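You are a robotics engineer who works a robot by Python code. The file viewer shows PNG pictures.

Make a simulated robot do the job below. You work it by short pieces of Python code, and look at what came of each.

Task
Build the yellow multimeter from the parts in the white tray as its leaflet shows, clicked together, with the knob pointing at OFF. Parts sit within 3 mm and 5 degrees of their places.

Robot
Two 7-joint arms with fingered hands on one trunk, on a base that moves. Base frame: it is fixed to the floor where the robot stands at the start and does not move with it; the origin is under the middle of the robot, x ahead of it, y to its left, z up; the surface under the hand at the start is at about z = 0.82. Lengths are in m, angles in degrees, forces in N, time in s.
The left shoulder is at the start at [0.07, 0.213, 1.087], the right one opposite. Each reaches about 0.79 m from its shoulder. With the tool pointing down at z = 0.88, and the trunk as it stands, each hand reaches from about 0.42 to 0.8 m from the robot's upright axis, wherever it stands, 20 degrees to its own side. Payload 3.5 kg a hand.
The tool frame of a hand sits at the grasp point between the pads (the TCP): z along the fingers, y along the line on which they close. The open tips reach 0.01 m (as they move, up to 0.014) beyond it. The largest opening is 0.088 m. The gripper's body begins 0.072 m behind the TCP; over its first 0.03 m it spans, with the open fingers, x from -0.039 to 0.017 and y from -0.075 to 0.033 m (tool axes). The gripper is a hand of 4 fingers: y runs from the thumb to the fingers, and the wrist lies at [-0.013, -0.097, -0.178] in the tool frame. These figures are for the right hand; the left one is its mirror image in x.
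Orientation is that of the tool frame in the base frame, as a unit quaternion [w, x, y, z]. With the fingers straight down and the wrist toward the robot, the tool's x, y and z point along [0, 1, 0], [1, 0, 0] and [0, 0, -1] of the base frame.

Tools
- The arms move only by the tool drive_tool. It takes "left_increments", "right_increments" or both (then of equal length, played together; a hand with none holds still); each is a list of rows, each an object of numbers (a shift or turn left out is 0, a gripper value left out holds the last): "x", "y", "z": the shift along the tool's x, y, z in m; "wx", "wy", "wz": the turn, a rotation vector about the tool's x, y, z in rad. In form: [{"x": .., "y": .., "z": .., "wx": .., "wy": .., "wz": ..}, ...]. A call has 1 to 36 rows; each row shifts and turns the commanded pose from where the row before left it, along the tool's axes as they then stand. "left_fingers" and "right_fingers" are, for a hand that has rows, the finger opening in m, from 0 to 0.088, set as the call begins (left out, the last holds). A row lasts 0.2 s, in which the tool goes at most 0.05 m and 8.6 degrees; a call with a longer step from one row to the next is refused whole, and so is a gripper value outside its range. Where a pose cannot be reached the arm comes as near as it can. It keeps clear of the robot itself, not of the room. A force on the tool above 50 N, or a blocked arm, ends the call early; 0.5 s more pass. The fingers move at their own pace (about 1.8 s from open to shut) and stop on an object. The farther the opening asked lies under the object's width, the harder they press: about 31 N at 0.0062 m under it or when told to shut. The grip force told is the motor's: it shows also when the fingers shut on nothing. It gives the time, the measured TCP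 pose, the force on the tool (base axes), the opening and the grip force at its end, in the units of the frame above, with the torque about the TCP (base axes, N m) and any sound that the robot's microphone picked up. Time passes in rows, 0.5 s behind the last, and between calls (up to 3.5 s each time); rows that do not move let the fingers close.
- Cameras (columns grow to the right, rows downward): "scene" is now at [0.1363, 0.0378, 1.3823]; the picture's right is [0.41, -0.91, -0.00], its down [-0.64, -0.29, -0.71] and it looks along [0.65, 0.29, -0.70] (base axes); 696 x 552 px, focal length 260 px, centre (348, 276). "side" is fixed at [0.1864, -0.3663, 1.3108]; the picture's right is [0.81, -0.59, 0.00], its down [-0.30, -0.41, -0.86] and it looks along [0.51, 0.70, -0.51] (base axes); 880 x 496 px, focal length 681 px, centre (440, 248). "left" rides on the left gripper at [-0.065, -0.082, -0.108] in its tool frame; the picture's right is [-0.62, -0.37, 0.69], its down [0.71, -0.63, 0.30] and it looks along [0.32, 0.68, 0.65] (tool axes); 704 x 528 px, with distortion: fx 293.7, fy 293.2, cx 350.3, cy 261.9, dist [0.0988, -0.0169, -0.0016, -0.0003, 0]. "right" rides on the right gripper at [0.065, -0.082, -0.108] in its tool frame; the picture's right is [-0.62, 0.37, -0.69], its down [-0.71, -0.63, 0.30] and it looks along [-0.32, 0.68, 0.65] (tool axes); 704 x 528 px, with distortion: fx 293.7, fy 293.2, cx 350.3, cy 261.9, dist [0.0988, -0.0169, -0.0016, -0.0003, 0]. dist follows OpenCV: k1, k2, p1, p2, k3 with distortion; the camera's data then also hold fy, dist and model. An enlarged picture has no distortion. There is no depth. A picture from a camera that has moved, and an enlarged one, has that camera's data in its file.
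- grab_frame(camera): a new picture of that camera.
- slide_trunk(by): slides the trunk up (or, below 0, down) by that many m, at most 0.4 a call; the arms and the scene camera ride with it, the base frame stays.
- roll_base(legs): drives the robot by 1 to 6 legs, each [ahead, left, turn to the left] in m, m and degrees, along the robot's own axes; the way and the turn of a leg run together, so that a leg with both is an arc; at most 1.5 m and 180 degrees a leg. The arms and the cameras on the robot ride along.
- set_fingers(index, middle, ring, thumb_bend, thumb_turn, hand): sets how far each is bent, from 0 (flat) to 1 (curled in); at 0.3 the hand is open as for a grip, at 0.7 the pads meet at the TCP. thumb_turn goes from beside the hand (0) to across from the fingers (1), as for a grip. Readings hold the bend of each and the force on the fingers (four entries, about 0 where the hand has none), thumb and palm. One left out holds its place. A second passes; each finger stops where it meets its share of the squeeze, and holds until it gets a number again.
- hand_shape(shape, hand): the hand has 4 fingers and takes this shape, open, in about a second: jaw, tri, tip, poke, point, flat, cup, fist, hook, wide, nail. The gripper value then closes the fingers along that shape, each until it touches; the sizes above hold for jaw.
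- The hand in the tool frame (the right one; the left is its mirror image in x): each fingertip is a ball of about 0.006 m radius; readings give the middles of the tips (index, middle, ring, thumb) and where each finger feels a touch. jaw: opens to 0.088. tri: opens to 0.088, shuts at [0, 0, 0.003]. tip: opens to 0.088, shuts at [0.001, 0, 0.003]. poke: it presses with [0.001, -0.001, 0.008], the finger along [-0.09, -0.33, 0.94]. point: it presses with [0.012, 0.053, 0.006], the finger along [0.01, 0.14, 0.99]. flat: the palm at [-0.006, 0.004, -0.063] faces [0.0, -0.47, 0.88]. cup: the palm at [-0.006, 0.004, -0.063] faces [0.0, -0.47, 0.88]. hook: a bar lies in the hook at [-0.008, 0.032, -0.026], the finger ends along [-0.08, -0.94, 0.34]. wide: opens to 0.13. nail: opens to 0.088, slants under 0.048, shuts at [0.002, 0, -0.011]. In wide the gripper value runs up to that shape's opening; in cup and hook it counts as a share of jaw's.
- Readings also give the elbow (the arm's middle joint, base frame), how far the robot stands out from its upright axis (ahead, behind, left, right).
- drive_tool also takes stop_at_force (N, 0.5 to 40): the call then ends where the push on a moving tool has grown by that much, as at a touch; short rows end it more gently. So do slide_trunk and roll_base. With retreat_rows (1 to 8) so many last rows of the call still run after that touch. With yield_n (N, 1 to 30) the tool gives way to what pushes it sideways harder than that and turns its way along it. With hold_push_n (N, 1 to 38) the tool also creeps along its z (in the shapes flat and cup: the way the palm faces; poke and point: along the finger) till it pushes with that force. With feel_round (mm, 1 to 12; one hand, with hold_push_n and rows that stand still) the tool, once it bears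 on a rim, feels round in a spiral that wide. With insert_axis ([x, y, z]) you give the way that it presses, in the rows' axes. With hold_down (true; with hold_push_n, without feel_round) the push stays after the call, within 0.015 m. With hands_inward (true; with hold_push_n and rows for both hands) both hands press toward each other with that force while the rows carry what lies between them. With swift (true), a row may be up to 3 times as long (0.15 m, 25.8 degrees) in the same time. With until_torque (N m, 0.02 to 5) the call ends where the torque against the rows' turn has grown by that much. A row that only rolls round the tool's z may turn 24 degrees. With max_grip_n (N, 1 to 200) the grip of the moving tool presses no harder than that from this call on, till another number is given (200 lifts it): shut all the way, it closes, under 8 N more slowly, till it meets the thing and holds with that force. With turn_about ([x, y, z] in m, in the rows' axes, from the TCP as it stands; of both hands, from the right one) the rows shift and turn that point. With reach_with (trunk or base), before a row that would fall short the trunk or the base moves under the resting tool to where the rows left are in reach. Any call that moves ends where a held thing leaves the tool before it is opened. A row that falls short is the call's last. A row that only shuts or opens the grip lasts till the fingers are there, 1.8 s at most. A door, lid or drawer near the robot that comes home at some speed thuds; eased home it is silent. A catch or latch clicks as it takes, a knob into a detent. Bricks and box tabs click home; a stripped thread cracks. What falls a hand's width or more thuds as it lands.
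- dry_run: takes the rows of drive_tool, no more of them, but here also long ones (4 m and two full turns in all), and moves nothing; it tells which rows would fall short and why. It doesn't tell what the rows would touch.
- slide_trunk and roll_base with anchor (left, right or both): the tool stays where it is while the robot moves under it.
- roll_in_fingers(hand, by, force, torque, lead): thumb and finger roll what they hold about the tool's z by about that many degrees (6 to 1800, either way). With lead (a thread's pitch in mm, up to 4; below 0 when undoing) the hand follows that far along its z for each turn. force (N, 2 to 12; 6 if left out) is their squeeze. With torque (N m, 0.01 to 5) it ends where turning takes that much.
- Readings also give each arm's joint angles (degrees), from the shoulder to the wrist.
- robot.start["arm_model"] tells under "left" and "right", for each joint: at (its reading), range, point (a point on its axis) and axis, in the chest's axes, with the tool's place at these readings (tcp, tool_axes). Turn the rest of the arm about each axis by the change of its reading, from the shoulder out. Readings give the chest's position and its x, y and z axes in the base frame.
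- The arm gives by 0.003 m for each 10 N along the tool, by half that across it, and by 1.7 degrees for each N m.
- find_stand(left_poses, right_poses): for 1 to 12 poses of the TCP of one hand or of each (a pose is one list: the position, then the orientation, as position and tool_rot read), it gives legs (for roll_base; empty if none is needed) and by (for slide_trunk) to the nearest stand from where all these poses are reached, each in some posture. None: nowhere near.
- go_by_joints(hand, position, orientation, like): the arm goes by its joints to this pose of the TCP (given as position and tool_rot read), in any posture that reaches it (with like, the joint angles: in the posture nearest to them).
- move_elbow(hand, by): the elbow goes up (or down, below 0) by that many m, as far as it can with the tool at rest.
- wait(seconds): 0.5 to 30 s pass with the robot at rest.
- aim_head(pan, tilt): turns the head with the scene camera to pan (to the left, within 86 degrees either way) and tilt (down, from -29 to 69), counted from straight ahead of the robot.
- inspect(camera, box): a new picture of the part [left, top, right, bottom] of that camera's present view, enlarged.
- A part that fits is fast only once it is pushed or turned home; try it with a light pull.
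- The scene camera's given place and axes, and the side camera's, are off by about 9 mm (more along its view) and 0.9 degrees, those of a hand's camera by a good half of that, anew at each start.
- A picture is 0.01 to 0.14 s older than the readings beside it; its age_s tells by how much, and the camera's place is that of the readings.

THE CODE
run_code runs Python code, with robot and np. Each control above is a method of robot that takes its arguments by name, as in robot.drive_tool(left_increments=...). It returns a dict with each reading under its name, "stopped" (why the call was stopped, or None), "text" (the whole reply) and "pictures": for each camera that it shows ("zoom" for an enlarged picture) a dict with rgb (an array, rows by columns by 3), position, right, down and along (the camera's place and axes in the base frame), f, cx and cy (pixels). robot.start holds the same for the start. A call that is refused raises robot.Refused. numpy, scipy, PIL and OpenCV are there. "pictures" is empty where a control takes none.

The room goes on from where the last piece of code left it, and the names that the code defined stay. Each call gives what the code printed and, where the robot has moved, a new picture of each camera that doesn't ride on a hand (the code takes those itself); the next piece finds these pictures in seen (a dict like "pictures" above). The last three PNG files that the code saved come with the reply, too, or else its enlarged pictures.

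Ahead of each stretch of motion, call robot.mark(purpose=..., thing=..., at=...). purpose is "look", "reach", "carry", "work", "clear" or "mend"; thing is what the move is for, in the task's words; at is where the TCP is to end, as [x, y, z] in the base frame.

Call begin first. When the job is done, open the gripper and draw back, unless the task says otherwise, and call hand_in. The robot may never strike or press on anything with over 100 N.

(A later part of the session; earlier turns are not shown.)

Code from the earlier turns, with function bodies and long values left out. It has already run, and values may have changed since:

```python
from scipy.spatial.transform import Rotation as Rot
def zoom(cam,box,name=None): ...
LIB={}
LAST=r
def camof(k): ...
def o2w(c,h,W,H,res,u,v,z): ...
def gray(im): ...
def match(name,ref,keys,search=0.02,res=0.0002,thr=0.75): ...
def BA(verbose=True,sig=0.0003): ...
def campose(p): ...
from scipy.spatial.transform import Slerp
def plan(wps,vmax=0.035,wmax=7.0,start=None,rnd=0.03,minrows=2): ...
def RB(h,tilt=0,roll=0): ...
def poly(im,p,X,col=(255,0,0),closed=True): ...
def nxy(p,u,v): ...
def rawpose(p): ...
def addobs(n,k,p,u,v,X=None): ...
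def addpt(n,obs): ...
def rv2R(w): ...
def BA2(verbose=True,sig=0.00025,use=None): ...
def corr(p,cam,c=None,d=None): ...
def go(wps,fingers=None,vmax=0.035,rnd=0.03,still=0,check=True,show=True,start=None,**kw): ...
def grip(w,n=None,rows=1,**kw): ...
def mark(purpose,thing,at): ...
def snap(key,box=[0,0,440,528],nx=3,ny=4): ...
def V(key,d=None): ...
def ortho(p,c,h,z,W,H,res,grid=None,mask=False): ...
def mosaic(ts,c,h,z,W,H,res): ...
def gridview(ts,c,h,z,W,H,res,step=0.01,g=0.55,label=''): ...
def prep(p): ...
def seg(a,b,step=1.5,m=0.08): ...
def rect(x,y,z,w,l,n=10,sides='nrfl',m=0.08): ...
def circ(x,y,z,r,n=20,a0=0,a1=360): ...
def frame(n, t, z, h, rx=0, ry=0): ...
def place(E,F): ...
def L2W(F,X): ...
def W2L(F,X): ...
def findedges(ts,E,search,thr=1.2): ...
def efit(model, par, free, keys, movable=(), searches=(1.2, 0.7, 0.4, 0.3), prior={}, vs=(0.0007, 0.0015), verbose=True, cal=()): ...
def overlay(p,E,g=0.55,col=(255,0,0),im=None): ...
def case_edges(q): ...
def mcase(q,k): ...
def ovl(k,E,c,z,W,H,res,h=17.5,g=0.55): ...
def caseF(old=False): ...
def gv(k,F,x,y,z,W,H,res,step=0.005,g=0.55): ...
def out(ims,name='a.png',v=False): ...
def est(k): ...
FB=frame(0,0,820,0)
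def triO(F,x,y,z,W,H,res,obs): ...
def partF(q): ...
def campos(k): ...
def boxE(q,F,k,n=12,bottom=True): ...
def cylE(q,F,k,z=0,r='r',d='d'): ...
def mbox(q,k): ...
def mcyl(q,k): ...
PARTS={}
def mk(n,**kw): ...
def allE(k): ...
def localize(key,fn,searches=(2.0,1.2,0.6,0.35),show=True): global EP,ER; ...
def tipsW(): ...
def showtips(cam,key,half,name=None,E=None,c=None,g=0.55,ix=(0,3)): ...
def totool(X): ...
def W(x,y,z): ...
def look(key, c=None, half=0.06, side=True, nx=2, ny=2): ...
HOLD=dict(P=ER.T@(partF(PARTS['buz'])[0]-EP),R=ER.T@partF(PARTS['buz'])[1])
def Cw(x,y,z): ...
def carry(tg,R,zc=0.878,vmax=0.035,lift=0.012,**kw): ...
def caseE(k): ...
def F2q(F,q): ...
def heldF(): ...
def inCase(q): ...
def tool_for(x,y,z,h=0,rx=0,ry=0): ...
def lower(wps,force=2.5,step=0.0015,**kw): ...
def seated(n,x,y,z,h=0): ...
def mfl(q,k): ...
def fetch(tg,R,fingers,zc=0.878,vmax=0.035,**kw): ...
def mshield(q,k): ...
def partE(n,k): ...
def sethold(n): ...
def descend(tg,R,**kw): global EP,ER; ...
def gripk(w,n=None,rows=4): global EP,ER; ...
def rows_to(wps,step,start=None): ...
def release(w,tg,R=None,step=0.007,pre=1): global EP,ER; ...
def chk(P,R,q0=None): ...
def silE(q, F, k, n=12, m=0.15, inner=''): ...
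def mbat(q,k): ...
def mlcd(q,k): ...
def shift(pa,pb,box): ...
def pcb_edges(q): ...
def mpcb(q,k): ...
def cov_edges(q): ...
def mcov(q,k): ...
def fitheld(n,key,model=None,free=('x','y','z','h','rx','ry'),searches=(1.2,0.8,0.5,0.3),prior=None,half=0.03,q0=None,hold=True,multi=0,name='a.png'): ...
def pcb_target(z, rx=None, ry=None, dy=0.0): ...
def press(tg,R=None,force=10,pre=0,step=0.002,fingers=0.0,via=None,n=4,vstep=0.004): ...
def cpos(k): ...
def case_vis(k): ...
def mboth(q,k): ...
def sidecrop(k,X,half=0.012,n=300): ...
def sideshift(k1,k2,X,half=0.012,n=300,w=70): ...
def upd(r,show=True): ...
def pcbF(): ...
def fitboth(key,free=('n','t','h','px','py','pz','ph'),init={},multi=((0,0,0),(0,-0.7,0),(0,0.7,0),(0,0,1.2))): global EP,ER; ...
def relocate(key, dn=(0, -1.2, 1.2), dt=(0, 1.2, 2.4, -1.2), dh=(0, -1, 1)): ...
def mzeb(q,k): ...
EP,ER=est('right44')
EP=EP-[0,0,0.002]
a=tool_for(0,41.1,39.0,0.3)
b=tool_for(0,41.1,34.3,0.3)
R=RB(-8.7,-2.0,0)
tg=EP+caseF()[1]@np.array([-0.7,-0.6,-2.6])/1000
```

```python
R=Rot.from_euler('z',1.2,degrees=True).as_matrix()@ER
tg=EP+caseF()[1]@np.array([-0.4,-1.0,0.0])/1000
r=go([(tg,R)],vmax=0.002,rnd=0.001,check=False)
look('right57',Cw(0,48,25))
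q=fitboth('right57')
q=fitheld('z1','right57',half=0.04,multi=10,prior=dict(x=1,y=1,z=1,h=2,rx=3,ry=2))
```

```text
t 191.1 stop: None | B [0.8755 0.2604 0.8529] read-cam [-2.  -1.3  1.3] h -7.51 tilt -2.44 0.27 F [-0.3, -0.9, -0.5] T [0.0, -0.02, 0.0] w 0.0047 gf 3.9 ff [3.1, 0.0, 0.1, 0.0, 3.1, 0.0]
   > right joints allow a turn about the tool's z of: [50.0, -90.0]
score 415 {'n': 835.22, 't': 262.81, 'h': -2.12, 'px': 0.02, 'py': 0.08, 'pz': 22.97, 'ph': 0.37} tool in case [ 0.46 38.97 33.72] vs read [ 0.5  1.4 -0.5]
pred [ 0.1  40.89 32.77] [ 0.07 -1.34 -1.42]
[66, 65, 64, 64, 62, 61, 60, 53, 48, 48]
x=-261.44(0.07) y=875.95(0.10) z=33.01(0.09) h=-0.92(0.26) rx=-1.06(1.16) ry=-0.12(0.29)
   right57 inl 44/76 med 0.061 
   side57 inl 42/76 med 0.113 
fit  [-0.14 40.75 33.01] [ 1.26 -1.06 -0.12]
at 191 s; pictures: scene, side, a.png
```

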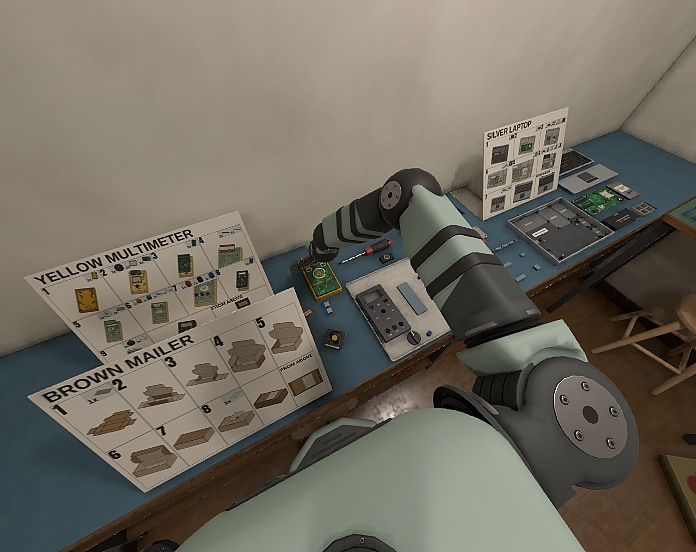

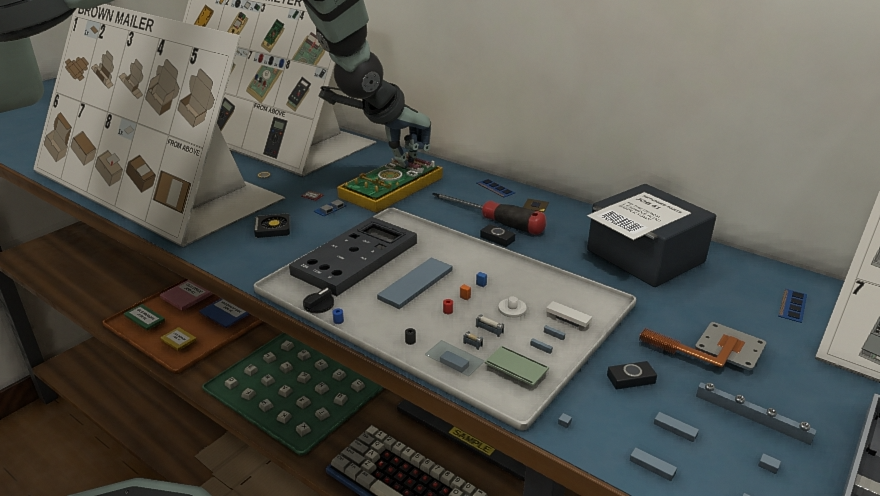

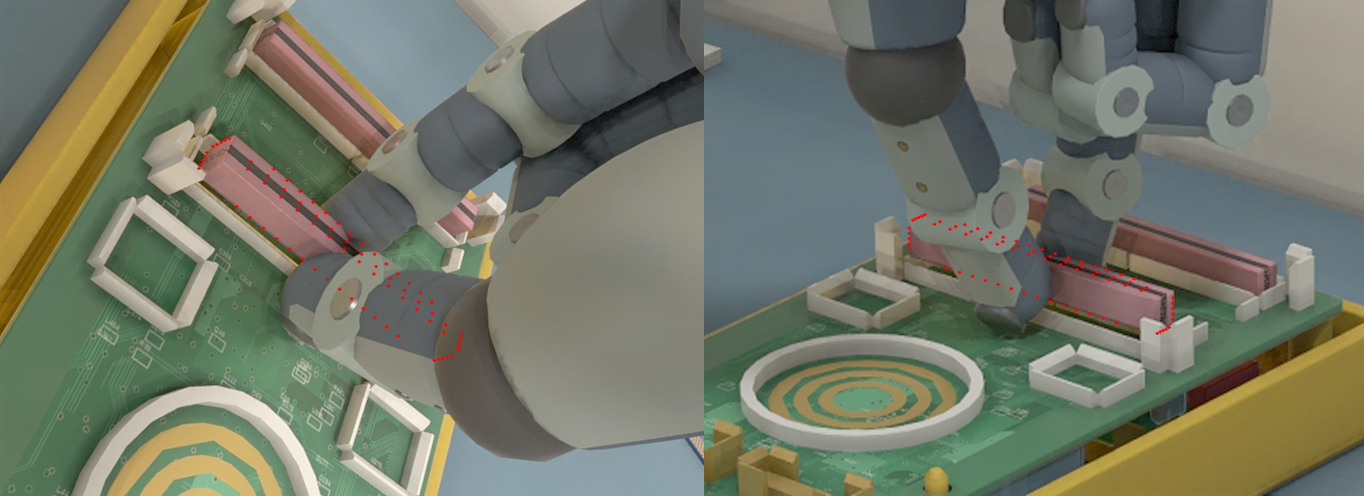

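```python
mark("clear","second rubber strip",EP+[0,0,0.013])
release(0.010,EP+[0,0,0.013],pre=3,step=0.006)
look('right58',Cw(0,48,25))
q=fitboth('right58')
q=fitheld('z1','right58',half=0.04,multi=10,q0=seated('z1',0,41.2,29.6,0.3),hold=False,prior=dict(x=1,y=1,z=1,h=2,rx=3,ry=2))
```

```text
t 193.7 stop: None | B [0.8759 0.2595 0.8658] read-cam [-1.  -0.4 -0.1] h -7.45 tilt -2.29 0.35 F [-0.5, 0.9, 0.0] T [0.01, 0.01, 0.0] w 0.0106 gf 0.1 ff [0.1, 0.0, 0.1, 0.0, 0.0, 0.0]
   > right joints allow a turn about the tool's z of: [50.0, -90.0]
score 422 {'n': 835.2, 't': 262.82, 'h': -2.15, 'px': 0.03, 'py': 0.12, 'pz': 22.97, 'ph': 0.35} tool in case [ 0.92 38.95 46.08] vs read [-1.1  0.7  0.4]
pred [ 0.  41.2 29.6] [0.3 0.  0. ]
[76, 75, 73, 71, 68, 61, 61, 59, 59, 45]
x=-261.25(0.07) y=876.25(0.07) z=28.96(0.08) h=-1.54(0.18) rx=8.47(0.78) ry=0.45(0.23)
   right58 inl 54/76 med 0.045 
   side58 inl 50/76 med 0.140 
fit  [ 0.03 41.06 28.96] [0.6  8.47 0.46]
at 194 s; pictures: scene, side, a.png
```

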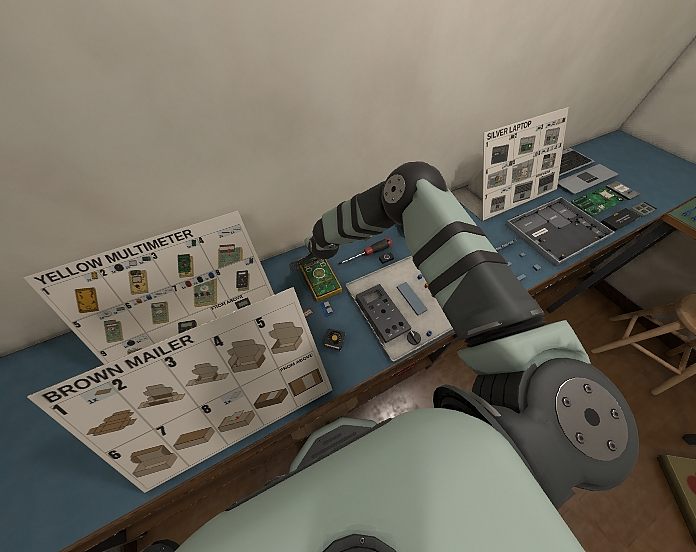

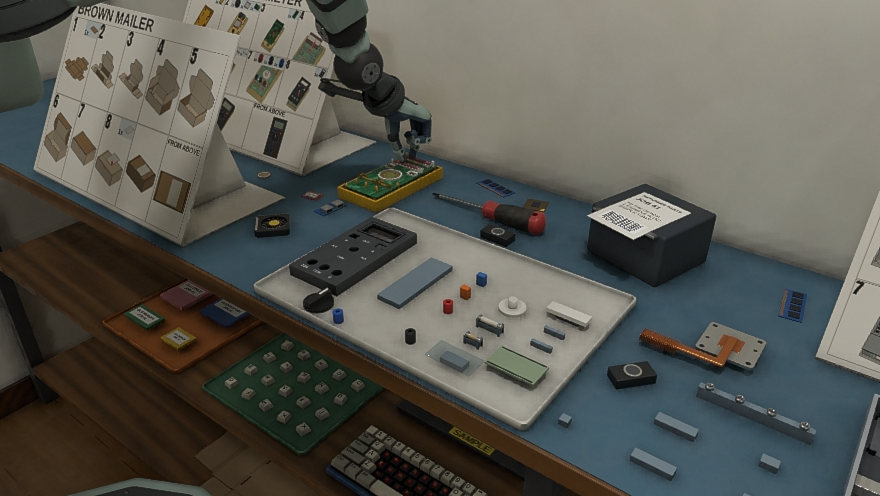

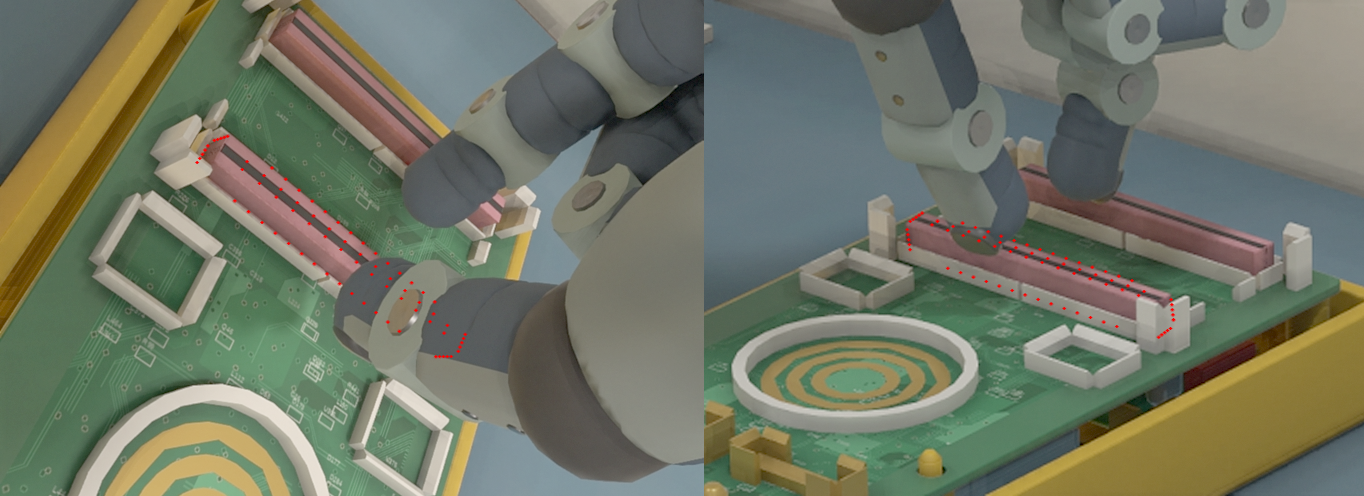

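```python
LIB['sideT']=[zoom('side',[500,270,647,353]),zoom('side',[500,330,647,413])]
a=gv('sideT',FB,160,660,12,700,700,0.0002,0.01);b=gv('right52',FB,160,660,12,700,700,0.0002,0.01)
out([a,b],'a.png')
for rl in (0,-10,-15,-20,-25):
    print(rl,chk(Cw(0,54,45),RB(88,0,rl)),chk(W(142.5,676.6,20),RB(89.6,0,rl)))
print(PARTS['back'])
```

```text
Traceback (most recent call last):
  File "code113", line 2, in <module>
    a=gv('sideT',FB,160,660,12,700,700,0.0002,0.01);b=gv('right52',FB,160,660,12,700,700,0.0002,0.01)
  File "code32", line 4, in gv
    im=gam(mosaic(V(k),cc,h,cc[2],W,H,res),g).copy();ov=im.copy();s=step*1000;r=res*1000
                  ~^^^
  File "code29", line 1, in V
    def V(key,d=None): return [corr(p,key,d=d) for p in LIB[key]]
                               ~~~~^^^^^^^^^^^
  File "code24", line 55, in corr
    cam=camof(cam); c=CAL[cam] if c is None else c
                      ~~~^^^^^
KeyError: 'sideT'
at 194 s; pictures: 1051_zoom.png, 1052_zoom.png
```

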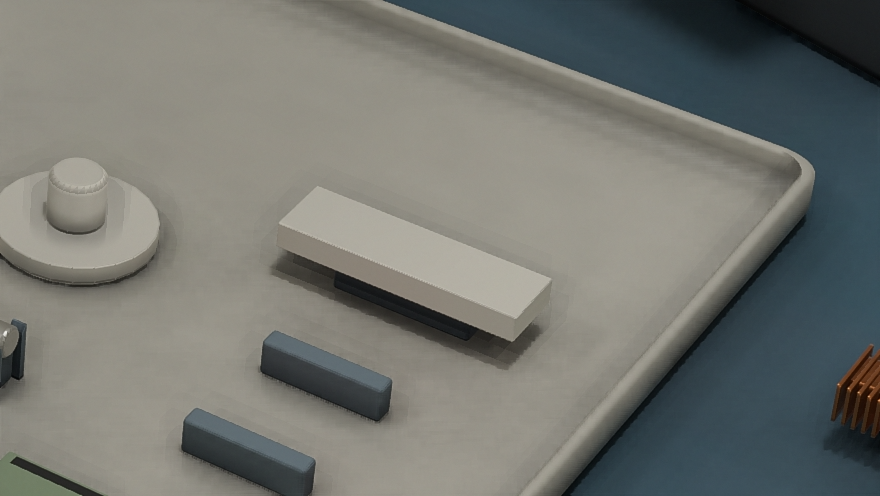

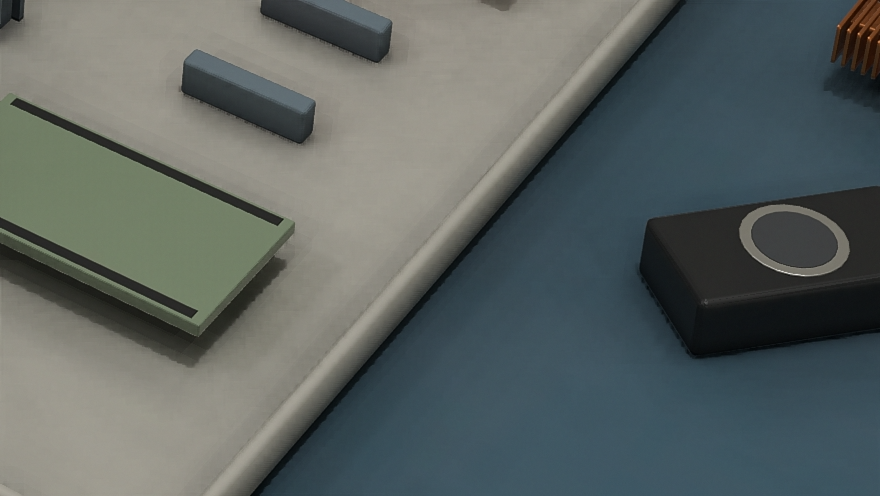

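```python
LIB['side59']=LIB.pop('sideT')
a=gv('side59',FB,160,660,12,700,700,0.0002,0.01);b=gv('right52',FB,160,660,12,700,700,0.0002,0.01)
out([a,b],'a.png')
for rl in (0,-10,-15,-20,-25):
    print(rl,chk(Cw(0,54,45),RB(88,0,rl)),chk(W(142.5,676.6,20),RB(89.6,0,rl)))
print(PARTS['back']); print(RB(90,0,-15).round(2), FB[1].T@RB(90,0,-15))
```

```text
0 (array([  77.,    6.,   38.,   11.,    0.,  -69., -104.]), np.float64(16.6), array([0.6 , 0.19, 1.14]), array([0.88, 0.17, 1.05])) (array([  69.,   48.,   38.,   11.,    0.,  -89., -143.]), np.float64(27.2), array([0.49, 0.01, 1.13]), array([ 0.67, -0.21,  1.03]))
-10 (array([  82.,   11.,   36.,   27.,   -8.,  -57., -104.]), np.float64(0.0), array([0.6 , 0.17, 1.16]), array([0.87, 0.16, 1.04])) (array([  66.,   50.,   46.,   11.,    0.,  -87., -150.]), np.float64(14.6), array([ 0.48, -0.  ,  1.12]), array([ 0.65, -0.22,  1.02]))
-15 (array([ 86.,  13.,  25.,  37., -22., -45., -95.]), np.float64(0.0), array([0.6 , 0.15, 1.18]), array([0.85, 0.17, 1.04])) (array([  64.,   52.,   51.,   11.,   -0.,  -87., -154.]), np.float64(9.1), array([ 0.48, -0.  ,  1.12]), array([ 0.64, -0.23,  1.02]))
-20 (array([ 90.,  14.,  18.,  45., -28., -35., -94.]), np.float64(0.0), array([0.6 , 0.15, 1.2 ]), array([0.84, 0.17, 1.04])) (array([  62.,   53.,   56.,   11.,   -0.,  -86., -158.]), np.float64(4.3), array([ 0.47, -0.01,  1.12]), array([ 0.62, -0.23,  1.01]))
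-25 (array([ 93.,  14.,  14.,  52., -30., -26., -97.]), np.float64(0.0), array([0.6 , 0.14, 1.21]), array([0.82, 0.17, 1.03])) (array([  60.,   55.,   61.,   13.,   -2.,  -85., -160.]), np.float64(0.3), array([ 0.46, -0.01,  1.12]), array([ 0.61, -0.24,  1.01]))
{'id': 'back', 'x': 142.46271398967767, 'y': 676.6387855075559, 'z': 17.597641937142928, 'h': -0.37572121992889174, 'w': 52.025991938657064, 'l': 16.069434871585663, 'd': 5.773282601836865, 'rho': 0.2}
[[-0.92 -0.3   0.25]
 [-0.29  0.95  0.08]
 [-0.26  0.   -0.97]] [[-0.     -1.     -0.    ]
 [-0.9659  0.      0.2588]
 [-0.2588  0.     -0.9659]]
at 194 s; pictures: a.png
```

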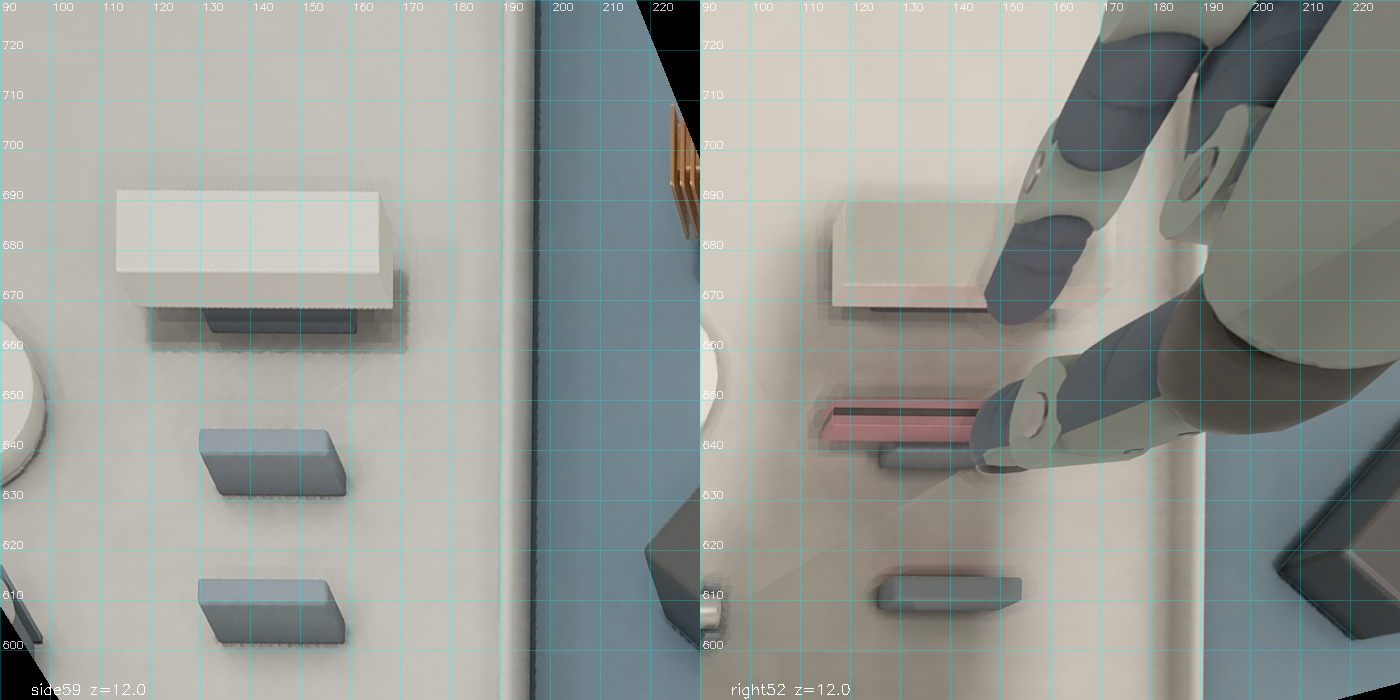

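```python
for rl in (-28,-32,-35):
    print(rl,chk(Cw(0,54,45),RB(88,0,rl)),'\n    ',chk(W(142.5,676.6,20),RB(89.6,0,rl)))
for rl in (0,10,20,30):
    print(rl,chk(Cw(0,54,45),RB(-92,0,rl)),'\n    ',chk(W(142.5,676.6,20),RB(-90.4,0,rl)))
print([ (j['range']) for j in robot.start['arm_model']['right']['joints']] if 'joints' in robot.start['arm_model']['right'] else robot.start['arm_model']['right'].keys())
print(LAST['left_position'],LAST['left_elbow'],LAST['trunk travel left (down, up)'],LAST['chest position'])
```

```text
-28 (array([  94.,   14.,   13.,   55.,  -31.,  -21., -100.]), np.float64(0.0), array([0.6 , 0.14, 1.22]), array([0.81, 0.17, 1.03])) 
     (array([  59.,   58.,   62.,   19.,  -12.,  -81., -154.]), np.float64(0.1), array([ 0.45, -0.02,  1.12]), array([ 0.6 , -0.24,  1.  ]))
-32 (array([  95.,   14.,   11.,   59.,  -33.,  -15., -103.]), np.float64(0.0), array([0.6 , 0.14, 1.22]), array([0.8 , 0.17, 1.02])) 
     (array([  56.,   60.,   65.,   22.,  -20.,  -79., -151.]), np.float64(0.0), array([ 0.43, -0.03,  1.12]), array([ 0.59, -0.24,  1.  ]))
-35 (array([  95.,   14.,   10.,   62.,  -34.,  -11., -105.]), np.float64(0.0), array([0.6 , 0.14, 1.22]), array([0.79, 0.17, 1.02])) 
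     (array([  54.,   61.,   69.,   23.,  -24.,  -78., -151.]), np.float64(0.0), array([ 0.43, -0.03,  1.12]), array([ 0.58, -0.24,  0.99]))
0 (array([ 76., -19., -39.,  11.,   0., -77., 113.]), np.float64(12.8), array([0.59, 0.29, 1.14]), array([0.86, 0.35, 1.05])) 
     (array([104.,  29.,  -7.,  78.,  31.,  -3.,  50.]), np.float64(0.0), array([0.56, 0.06, 1.26]), array([ 0.66, -0.05,  1.02]))
10 (array([ 74., -23., -34.,  13.,  30., -68.,  94.]), np.float64(0.0), array([0.58, 0.31, 1.13]), array([0.85, 0.36, 1.04])) 
     (array([108.,  33.,  -7.,  85.,  26.,  11.,  54.]), np.float64(0.0), array([0.55, 0.05, 1.27]), array([ 0.63, -0.05,  1.01]))
20 (array([ 66.,  -3., 124.,  27.,  54.,  81.,   0.]), np.float64(0.0), array([0.59, 0.25, 1.12]), array([0.82, 0.36, 1.03])) 
     (array([109.,  36., -10.,  90.,  19.,  23.,  58.]), np.float64(0.0), array([0.54, 0.03, 1.28]), array([ 0.6 , -0.05,  1.  ]))
30 (array([ 64.,   2., 115.,  40.,  62.,  80.,  19.]), np.float64(0.0), array([0.59, 0.22, 1.11]), array([0.79, 0.36, 1.01])) 
     (array([108.,  37., -13.,  94.,  11.,  34.,  62.]), np.float64(0.0), array([0.53, 0.03, 1.27]), array([ 0.58, -0.04,  0.99]))
dict_keys(['at', 'range', 'point', 'axis', 'slides', 'tcp', 'tool_axes'])
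[0.3516, 0.9387, 1.1913] [0.2, 0.6969, 1.5102] [-0.79, 0.05] [0.1143, 0.4979, 1.2277]
at 194 s; pictures: none, as the robot has not moved
```

```python
print(np.round(robot.start['arm_model']['right']['range']))
R=RB(89.6,0,-31)
def tcp_for(c,R,off=(0,-0.0005,0.0022)): return c-R@np.array(off)
tg=tcp_for(W(142.46,676.64,31.0),R)
mark("reach","backlight",tcp_for(W(142.46,676.64,16.6),R))
p0=EP.copy()
Rm=Slerp([0,1],Rot.from_matrix([ER,R]))
wps=[(p0+[0,0,0.012],ER),(np.r_[p0[:2]+(tg-p0)[:2]*0.06,0.89],Rm(0.05).as_matrix()),(np.r_[p0[:2]+(tg-p0)[:2]*0.94,0.885],Rm(0.98).as_matrix()),(tg+[0,0,0.015],R),(tg,R)]
go(wps,fingers=0.060,vmax=0.035,rnd=0.015)
look('right60',W(142,676,17))
localize('right60',lambda k: np.vstack([partE(n,k) for n in ['lcd','back','rotor']]))
print([W2L(FB,t).round(1) for t in tipsW()],LAST['right_joint angles'])
a=showtips('right','right60',0.05,None,c=W(142,676,17));b=showtips('side','side60',0.05,None,c=W(142,676,17))
ia=overlay(a,partE('back','right60'));ib=overlay(b,partE('back','side60'));out([ia[16:512],ib[:,110:770]],'a.png')
```

```text
[[ -66.  170.]
 [ -23.  147.]
 [-147.  147.]
 [   2.  144.]
 [ -84.   84.]
 [-115.  115.]
 [-172.  172.]]
t 197.9 stop: None | B [ 0.6754 -0.146   0.854 ] read-cam [-0.9  0.7  2.2] h 89.62 tilt 0.29 -30.82 F [0.3, 0.2, 0.4] T [-0.02, -0.01, 0.03] w 0.058 gf 0.0 ff [0.0, 0.0, 0.0, 0.0, 0.1, 0.0]
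   > right joints allow a turn about the tool's z of: [270.0, -70.0]

   right60 inl 186/256 med 0.060 (array([ 0.5, -0.6, -0.1]), array([ 0.  , -0.05,  0.07]))
tool [146.57 675.67  34.01] h 89.69 tilt 0.31 -30.87 vs read [ 1.3 -1.2 -2.2]
[array([110.8, 677.5,  30.8]), array([149. , 661.3,  72.1]), array([152.2, 669.5,  85.4]), array([182.9, 676.8,  32.2])] [59.9, 62.3, 59.7, 23.9, -27.9, -78.3, -143.0]
at 198 s; pictures: scene, side, a.png
```

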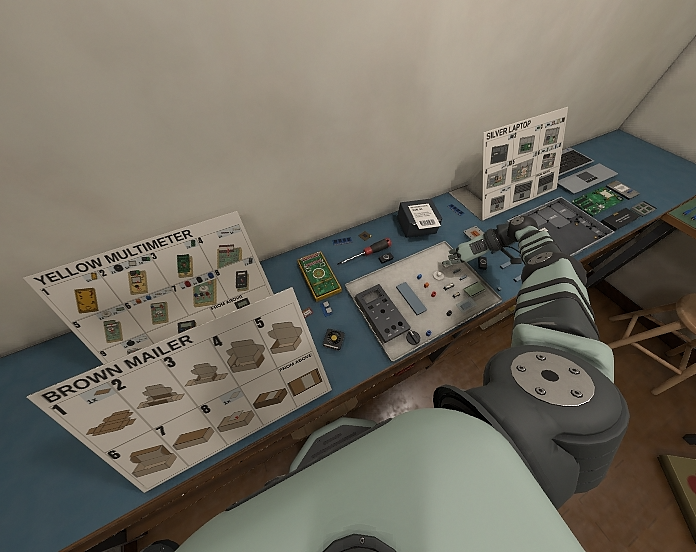

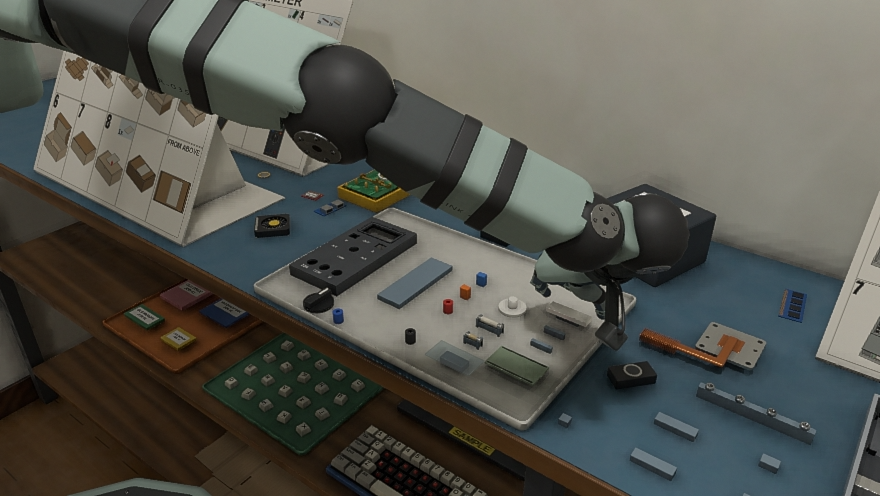

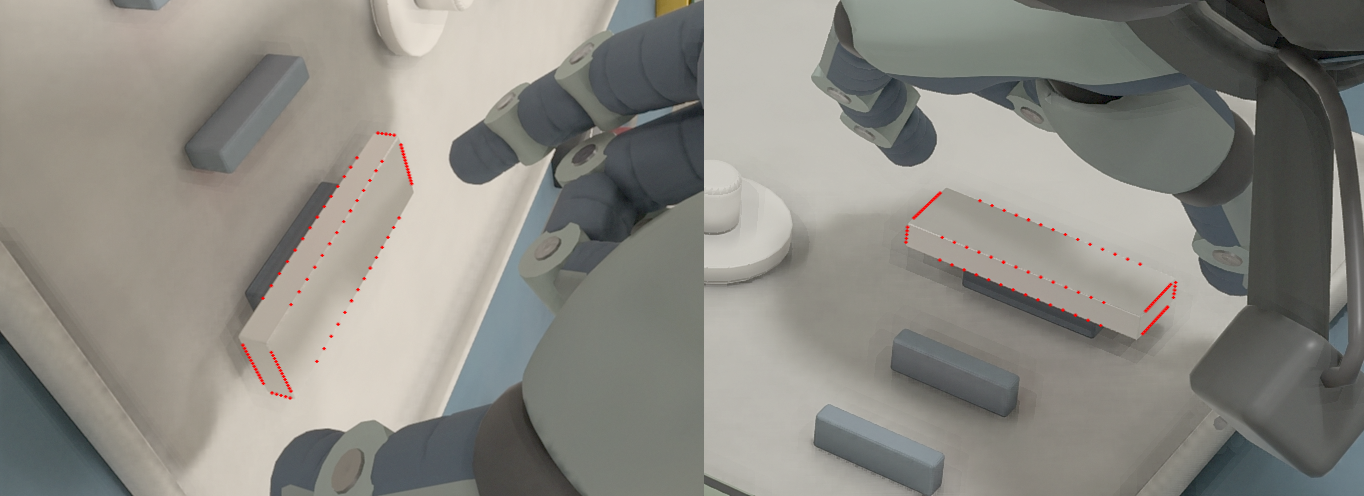

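```python
mid=tipsW()[[0,3]].mean(0);tg=EP+W(142.46,676.64,16.7)-mid;R=RB(89.3,0,-31)
descend(tg,R)
look('right61',W(142,676,17))
localize('right61',lambda k: np.vstack([partE(n,k) for n in ['lcd','back','rotor']]))
print([W2L(FB,t).round(1) for t in tipsW()])
a=showtips('right','right61',0.05,None,c=W(142,676,17));b=showtips('side','side61',0.05,None,c=W(142,676,17))
ia=overlay(a,partE('back','right61'));ib=overlay(b,partE('back','side61'));out([ia[16:512],ib[:,110:770]],'a.png')
```

```text
t 199.9 stop: None | B [ 0.6763 -0.1395  0.8386] read-cam [-1.2  1.   0.5] h 89.22 tilt -0.30 -30.87 F [0.3, 0.1, 0.2] T [0.01, 0.0, 0.03] w 0.058 gf 0.2 ff [0.1, 0.1, 0.0, 0.0, 0.1, 0.0]
   > right joints allow a turn about the tool's z of: [270.0, -70.0]

   right61 inl 170/256 med 0.066 (array([-0.2, -0.6,  0.6]), array([-0.02, -0.07, -0.01]))
tool [140.01 675.97  19.26] h 89.22 tilt -0.26 -30.93 vs read [ 1.1 -1.6  0.2]
[array([104.2, 678.1,  16.5]), array([142.7, 661.5,  57.3]), array([146.1, 669.7,  70.6]), array([176.3, 676.8,  17.1])]
at 200 s; pictures: scene, side, a.png
```

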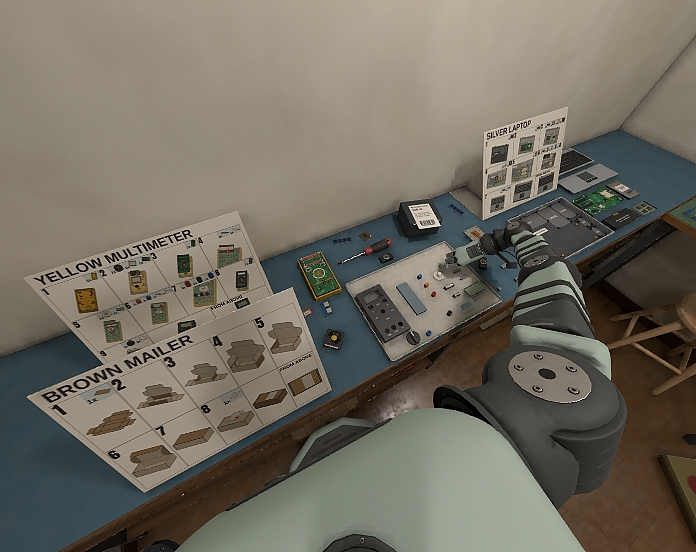

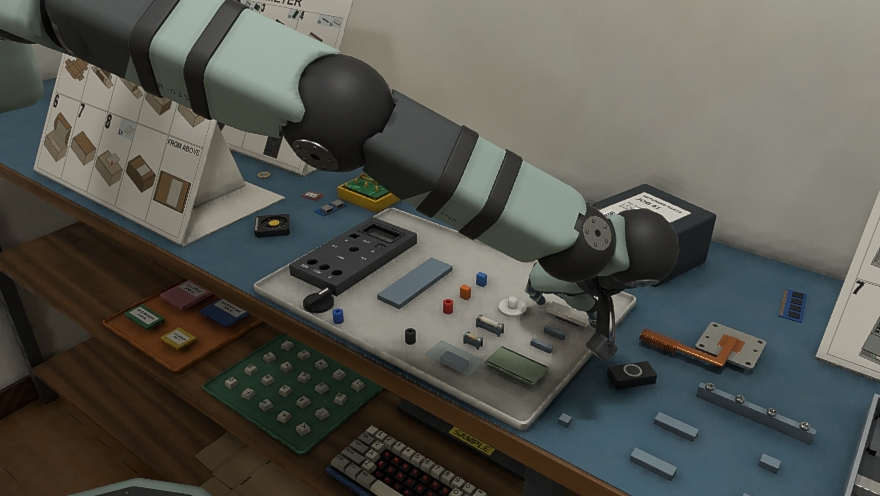

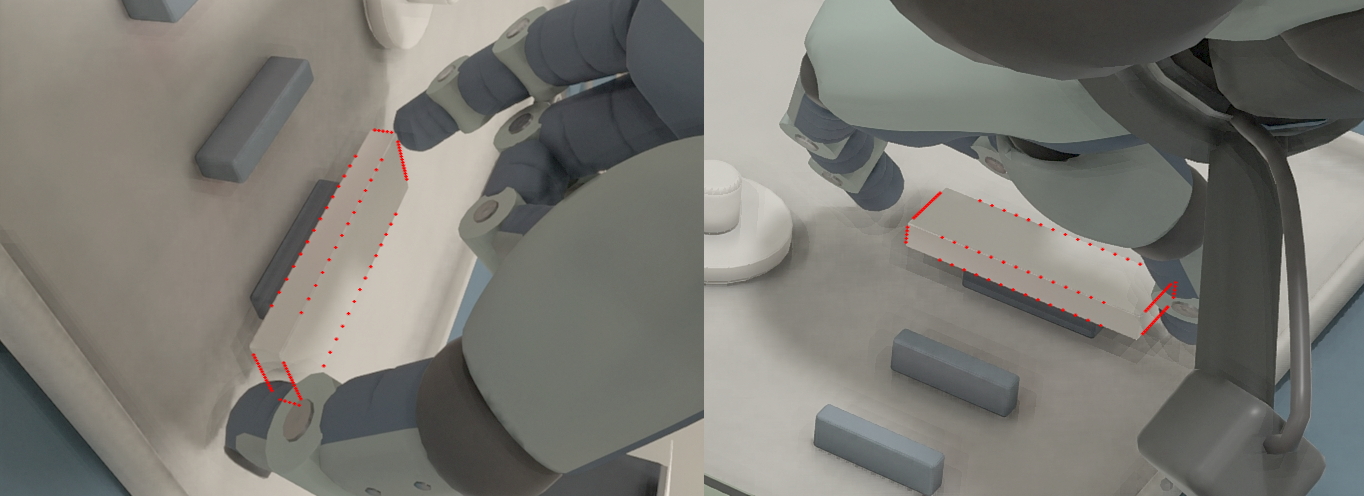

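```python
gripk(0.045,4,rows=5)
look('right62',W(142,676,17))
localize('right62',lambda k: np.vstack([partE(n,k) for n in ['lcd','rotor','back']]))
sethold('back')
q=fitheld('back','right62',half=0.045,multi=10,prior=dict(x=2,y=1,z=1,h=2,rx=3,ry=2));print(q,HOLD);print([W2L(FB,t).round(1) for t in tipsW()])
```

```text
t 201.5 stop: None | B [ 0.6764 -0.1392  0.8387] read-cam [-1.2  1.   0.4] h 89.26 tilt -0.32 -30.89 F [-0.5, -0.3, -0.2] T [-0.05, 0.02, -0.01] w 0.0483 gf 3.5 ff [3.6, 0.0, 0.0, 0.0, 3.5, 0.0]
   > right joints allow a turn about the tool's z of: [270.0, -70.0]
tips [[-0.0003, 0.0305, 0.0033], [-0.0067, -0.0038, -0.0462], [-0.0223, -0.0045, -0.0518], [-0.0002, -0.03, 0.0028]] {'right_touch': [[-0.0002, 0.0276, 0.0029], None, None, [-0.0006, -0.0247, 0.0028]]}

   right62 inl 140/256 med 0.072 (array([-0.2, -0.7,  0.8]), array([-0.04, -0.11,  0.03]))
tool [139.91 676.07  19.56] h 89.28 tilt -0.25 -30.98 vs read [ 1.  -1.7  0.5]
hold [ 0.49 -2.56  1.98]
pred [ 411.05 -143.05   17.6 ] [1.8 0.  0. ]
[98, 91, 89, 87, 85, 84, 83, 81, 81, 76]
x=138.76(0.11) y=675.67(0.17) z=18.09(0.11) h=-1.28(0.25) rx=0.41(0.24) ry=-0.73(0.13)
   right62 inl 68/94 med 0.068 
   side62 inl 67/94 med 0.101 
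fit  [ 407.38 -144.16   18.09] [ 0.9   0.41 -0.73]
{'id': 'back', 'x': 138.7613579697597, 'y': 675.6745403683279, 'z': 18.085938223566423, 'h': -1.2782399270054385, 'w': 52.025991938657064, 'l': 16.069434871585663, 'd': 5.773282601836865, 'rho': 0.2, 'rx': 0.4050582162638315, 'ry': -0.7345466428895405} {'P': array([0.0011, 0.0011, 0.0011]), 'R': array([[-0.0004, -0.8609, -0.5087],
       [-0.9998, -0.0097,  0.0173],
       [-0.0199,  0.5087, -0.8607]])}
[array([109.4, 678.4,  17. ]), array([143.7, 658. ,  62.6]), array([144.6, 668.5,  75.4]), array([169.9, 677.3,  17.1])]
at 202 s; pictures: scene, side, a.png
```

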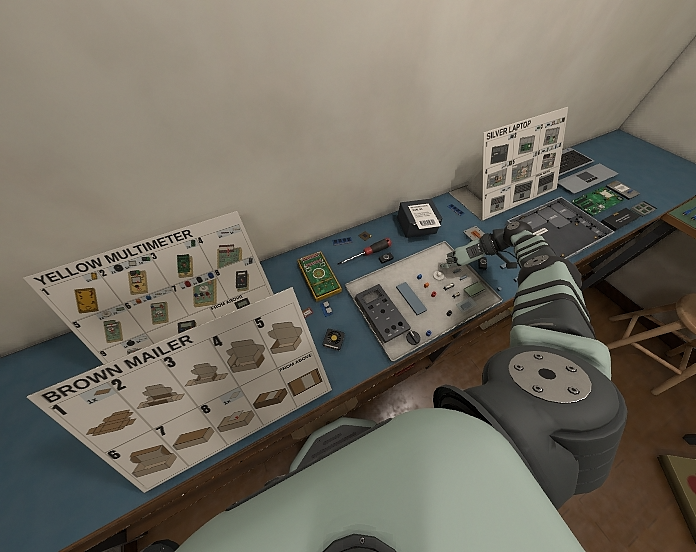

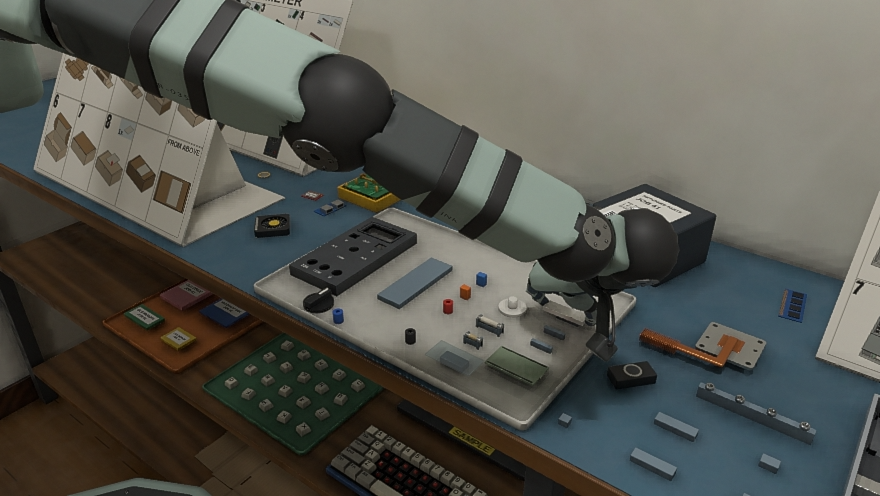

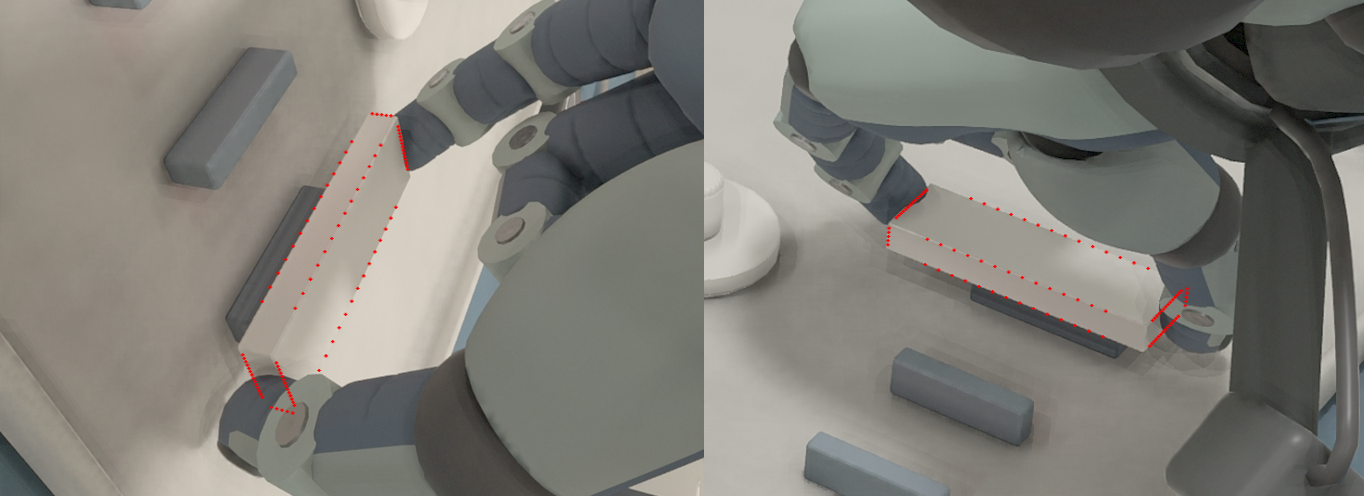

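```python
tg,R=tool_for(0,54.1,43.0,0.35)
mark("carry","backlight",tool_for(0,54.1,30,0.35)[0])
carry(tg,R,zc=0.888)
look('right63',Cw(0,54,25))
q=fitboth('right63')
q=fitheld('back','right63',half=0.05,multi=10,prior=dict(x=1,y=1,z=1,h=2,rx=4,ry=2))
```

```text
t 206.1 stop: None | B [0.8891 0.2601 0.8648] read-cam [-1.8  0.5 -0.7] h 88.68 tilt -0.68 -30.77 F [0.0, -0.9, -0.1] T [-0.01, -0.04, 0.01] w 0.0484 gf 4.4 ff [3.4, 0.0, 0.0, 0.1, 3.4, 0.1]
   > right joints allow a turn about the tool's z of: [220.0, -160.0]
score 394 {'n': 835.16, 't': 262.82, 'h': -2.22, 'px': -0.07, 'py': 0.23, 'pz': 22.92, 'ph': 0.19} tool in case [-0.26 53.45 44.2 ] vs read [1.1 0.3 0.1]
pred [-1.4  53.02 42.73] [ 0.41  0.23 -0.37]
[98, 96, 95, 95, 95, 95, 95, 95, 94, 94]
x=-262.53(0.20) y=889.41(0.29) z=42.06(0.16) h=-0.53(0.30) rx=1.11(0.27) ry=0.42(0.13)
   right63 inl 72/94 med 0.062 
   side63 inl 62/94 med 0.162 
fit  [-1.74 54.16 42.06] [1.64 1.11 0.42]
at 206 s; pictures: scene, side, a.png
```

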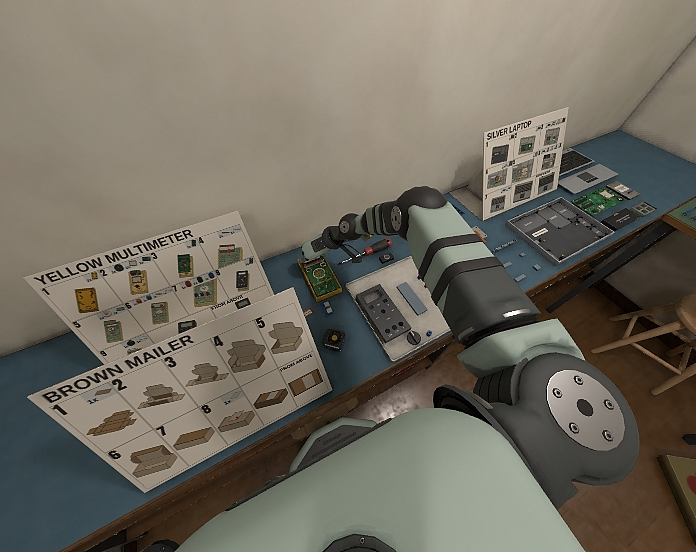

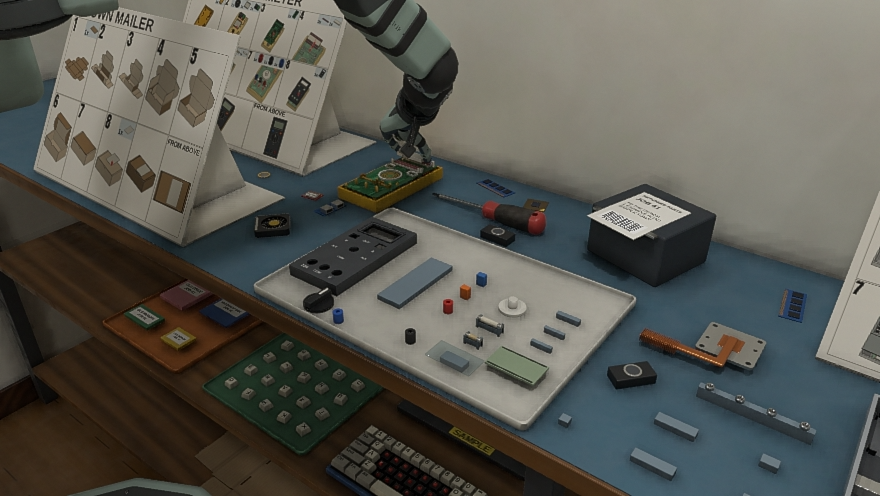

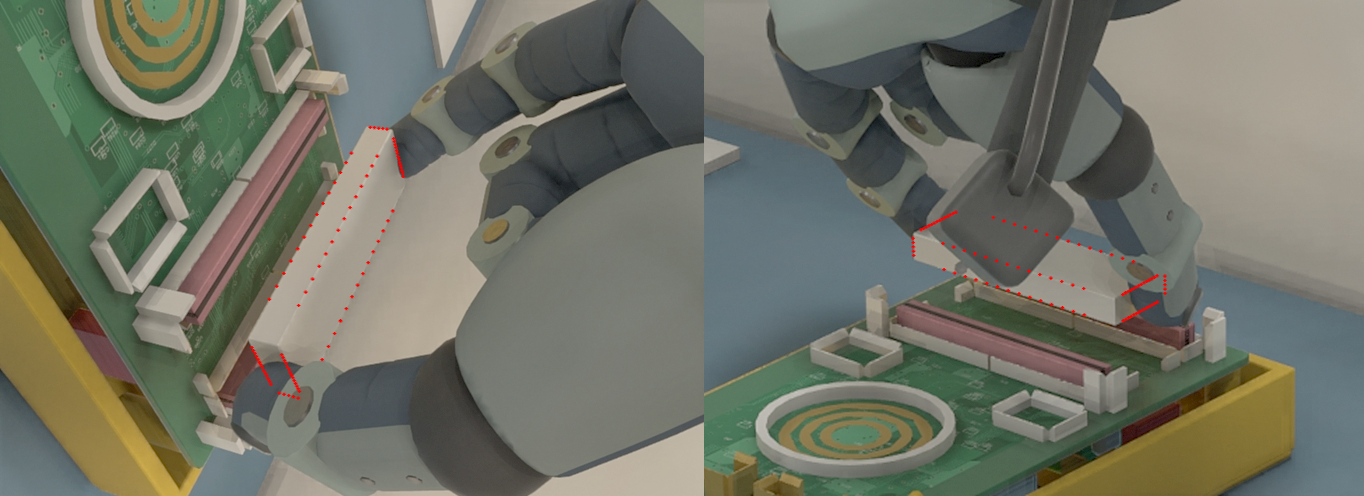

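```python
a=tool_for(-0.6,54.1,39.5,0.5);b=tool_for(-0.6,54.1,33.8,0.5)
r=go([a,b],vmax=0.003,rnd=0.001,check=False)
look('right64',Cw(0,54,25))
q=fitboth('right64')
q=fitheld('back','right64',half=0.045,multi=6,hold=False,prior=dict(x=1,y=1,z=1,h=2,rx=4,ry=2))
```

```text
t 207.4 stop: None | B [0.8895 0.2598 0.8548] read-cam [-1.2  0.5  1.3] h 87.48 tilt -0.54 -29.69 F [0.3, 0.0, 0.1] T [-0.04, 0.03, 0.0] w 0.0484 gf 3.8 ff [3.4, 0.1, 0.0, 0.1, 3.5, 0.0]
   > right joints allow a turn about the tool's z of: [220.0, -60.0]
score 382 {'n': 835.17, 't': 262.83, 'h': -2.24, 'px': -0.02, 'py': 0.2, 'pz': 22.94, 'ph': 0.26} tool in case [ 0.97 53.18 35.61] vs read [ 0.1 -0.8 -0.5]
pred [-0.49 53.88 33.45] [0.46 0.01 0.27]
[91, 90, 89, 89, 88, 87]
x=-261.13(0.19) y=888.75(0.28) z=33.62(0.15) h=-2.14(0.30) rx=0.14(0.26) ry=0.16(0.13)
   right64 inl 74/94 med 0.053 
   side64 inl 53/94 med 0.165 
fit  [-0.32 53.56 33.62] [0.04 0.14 0.16]
at 207 s; pictures: scene, side, a.png
```

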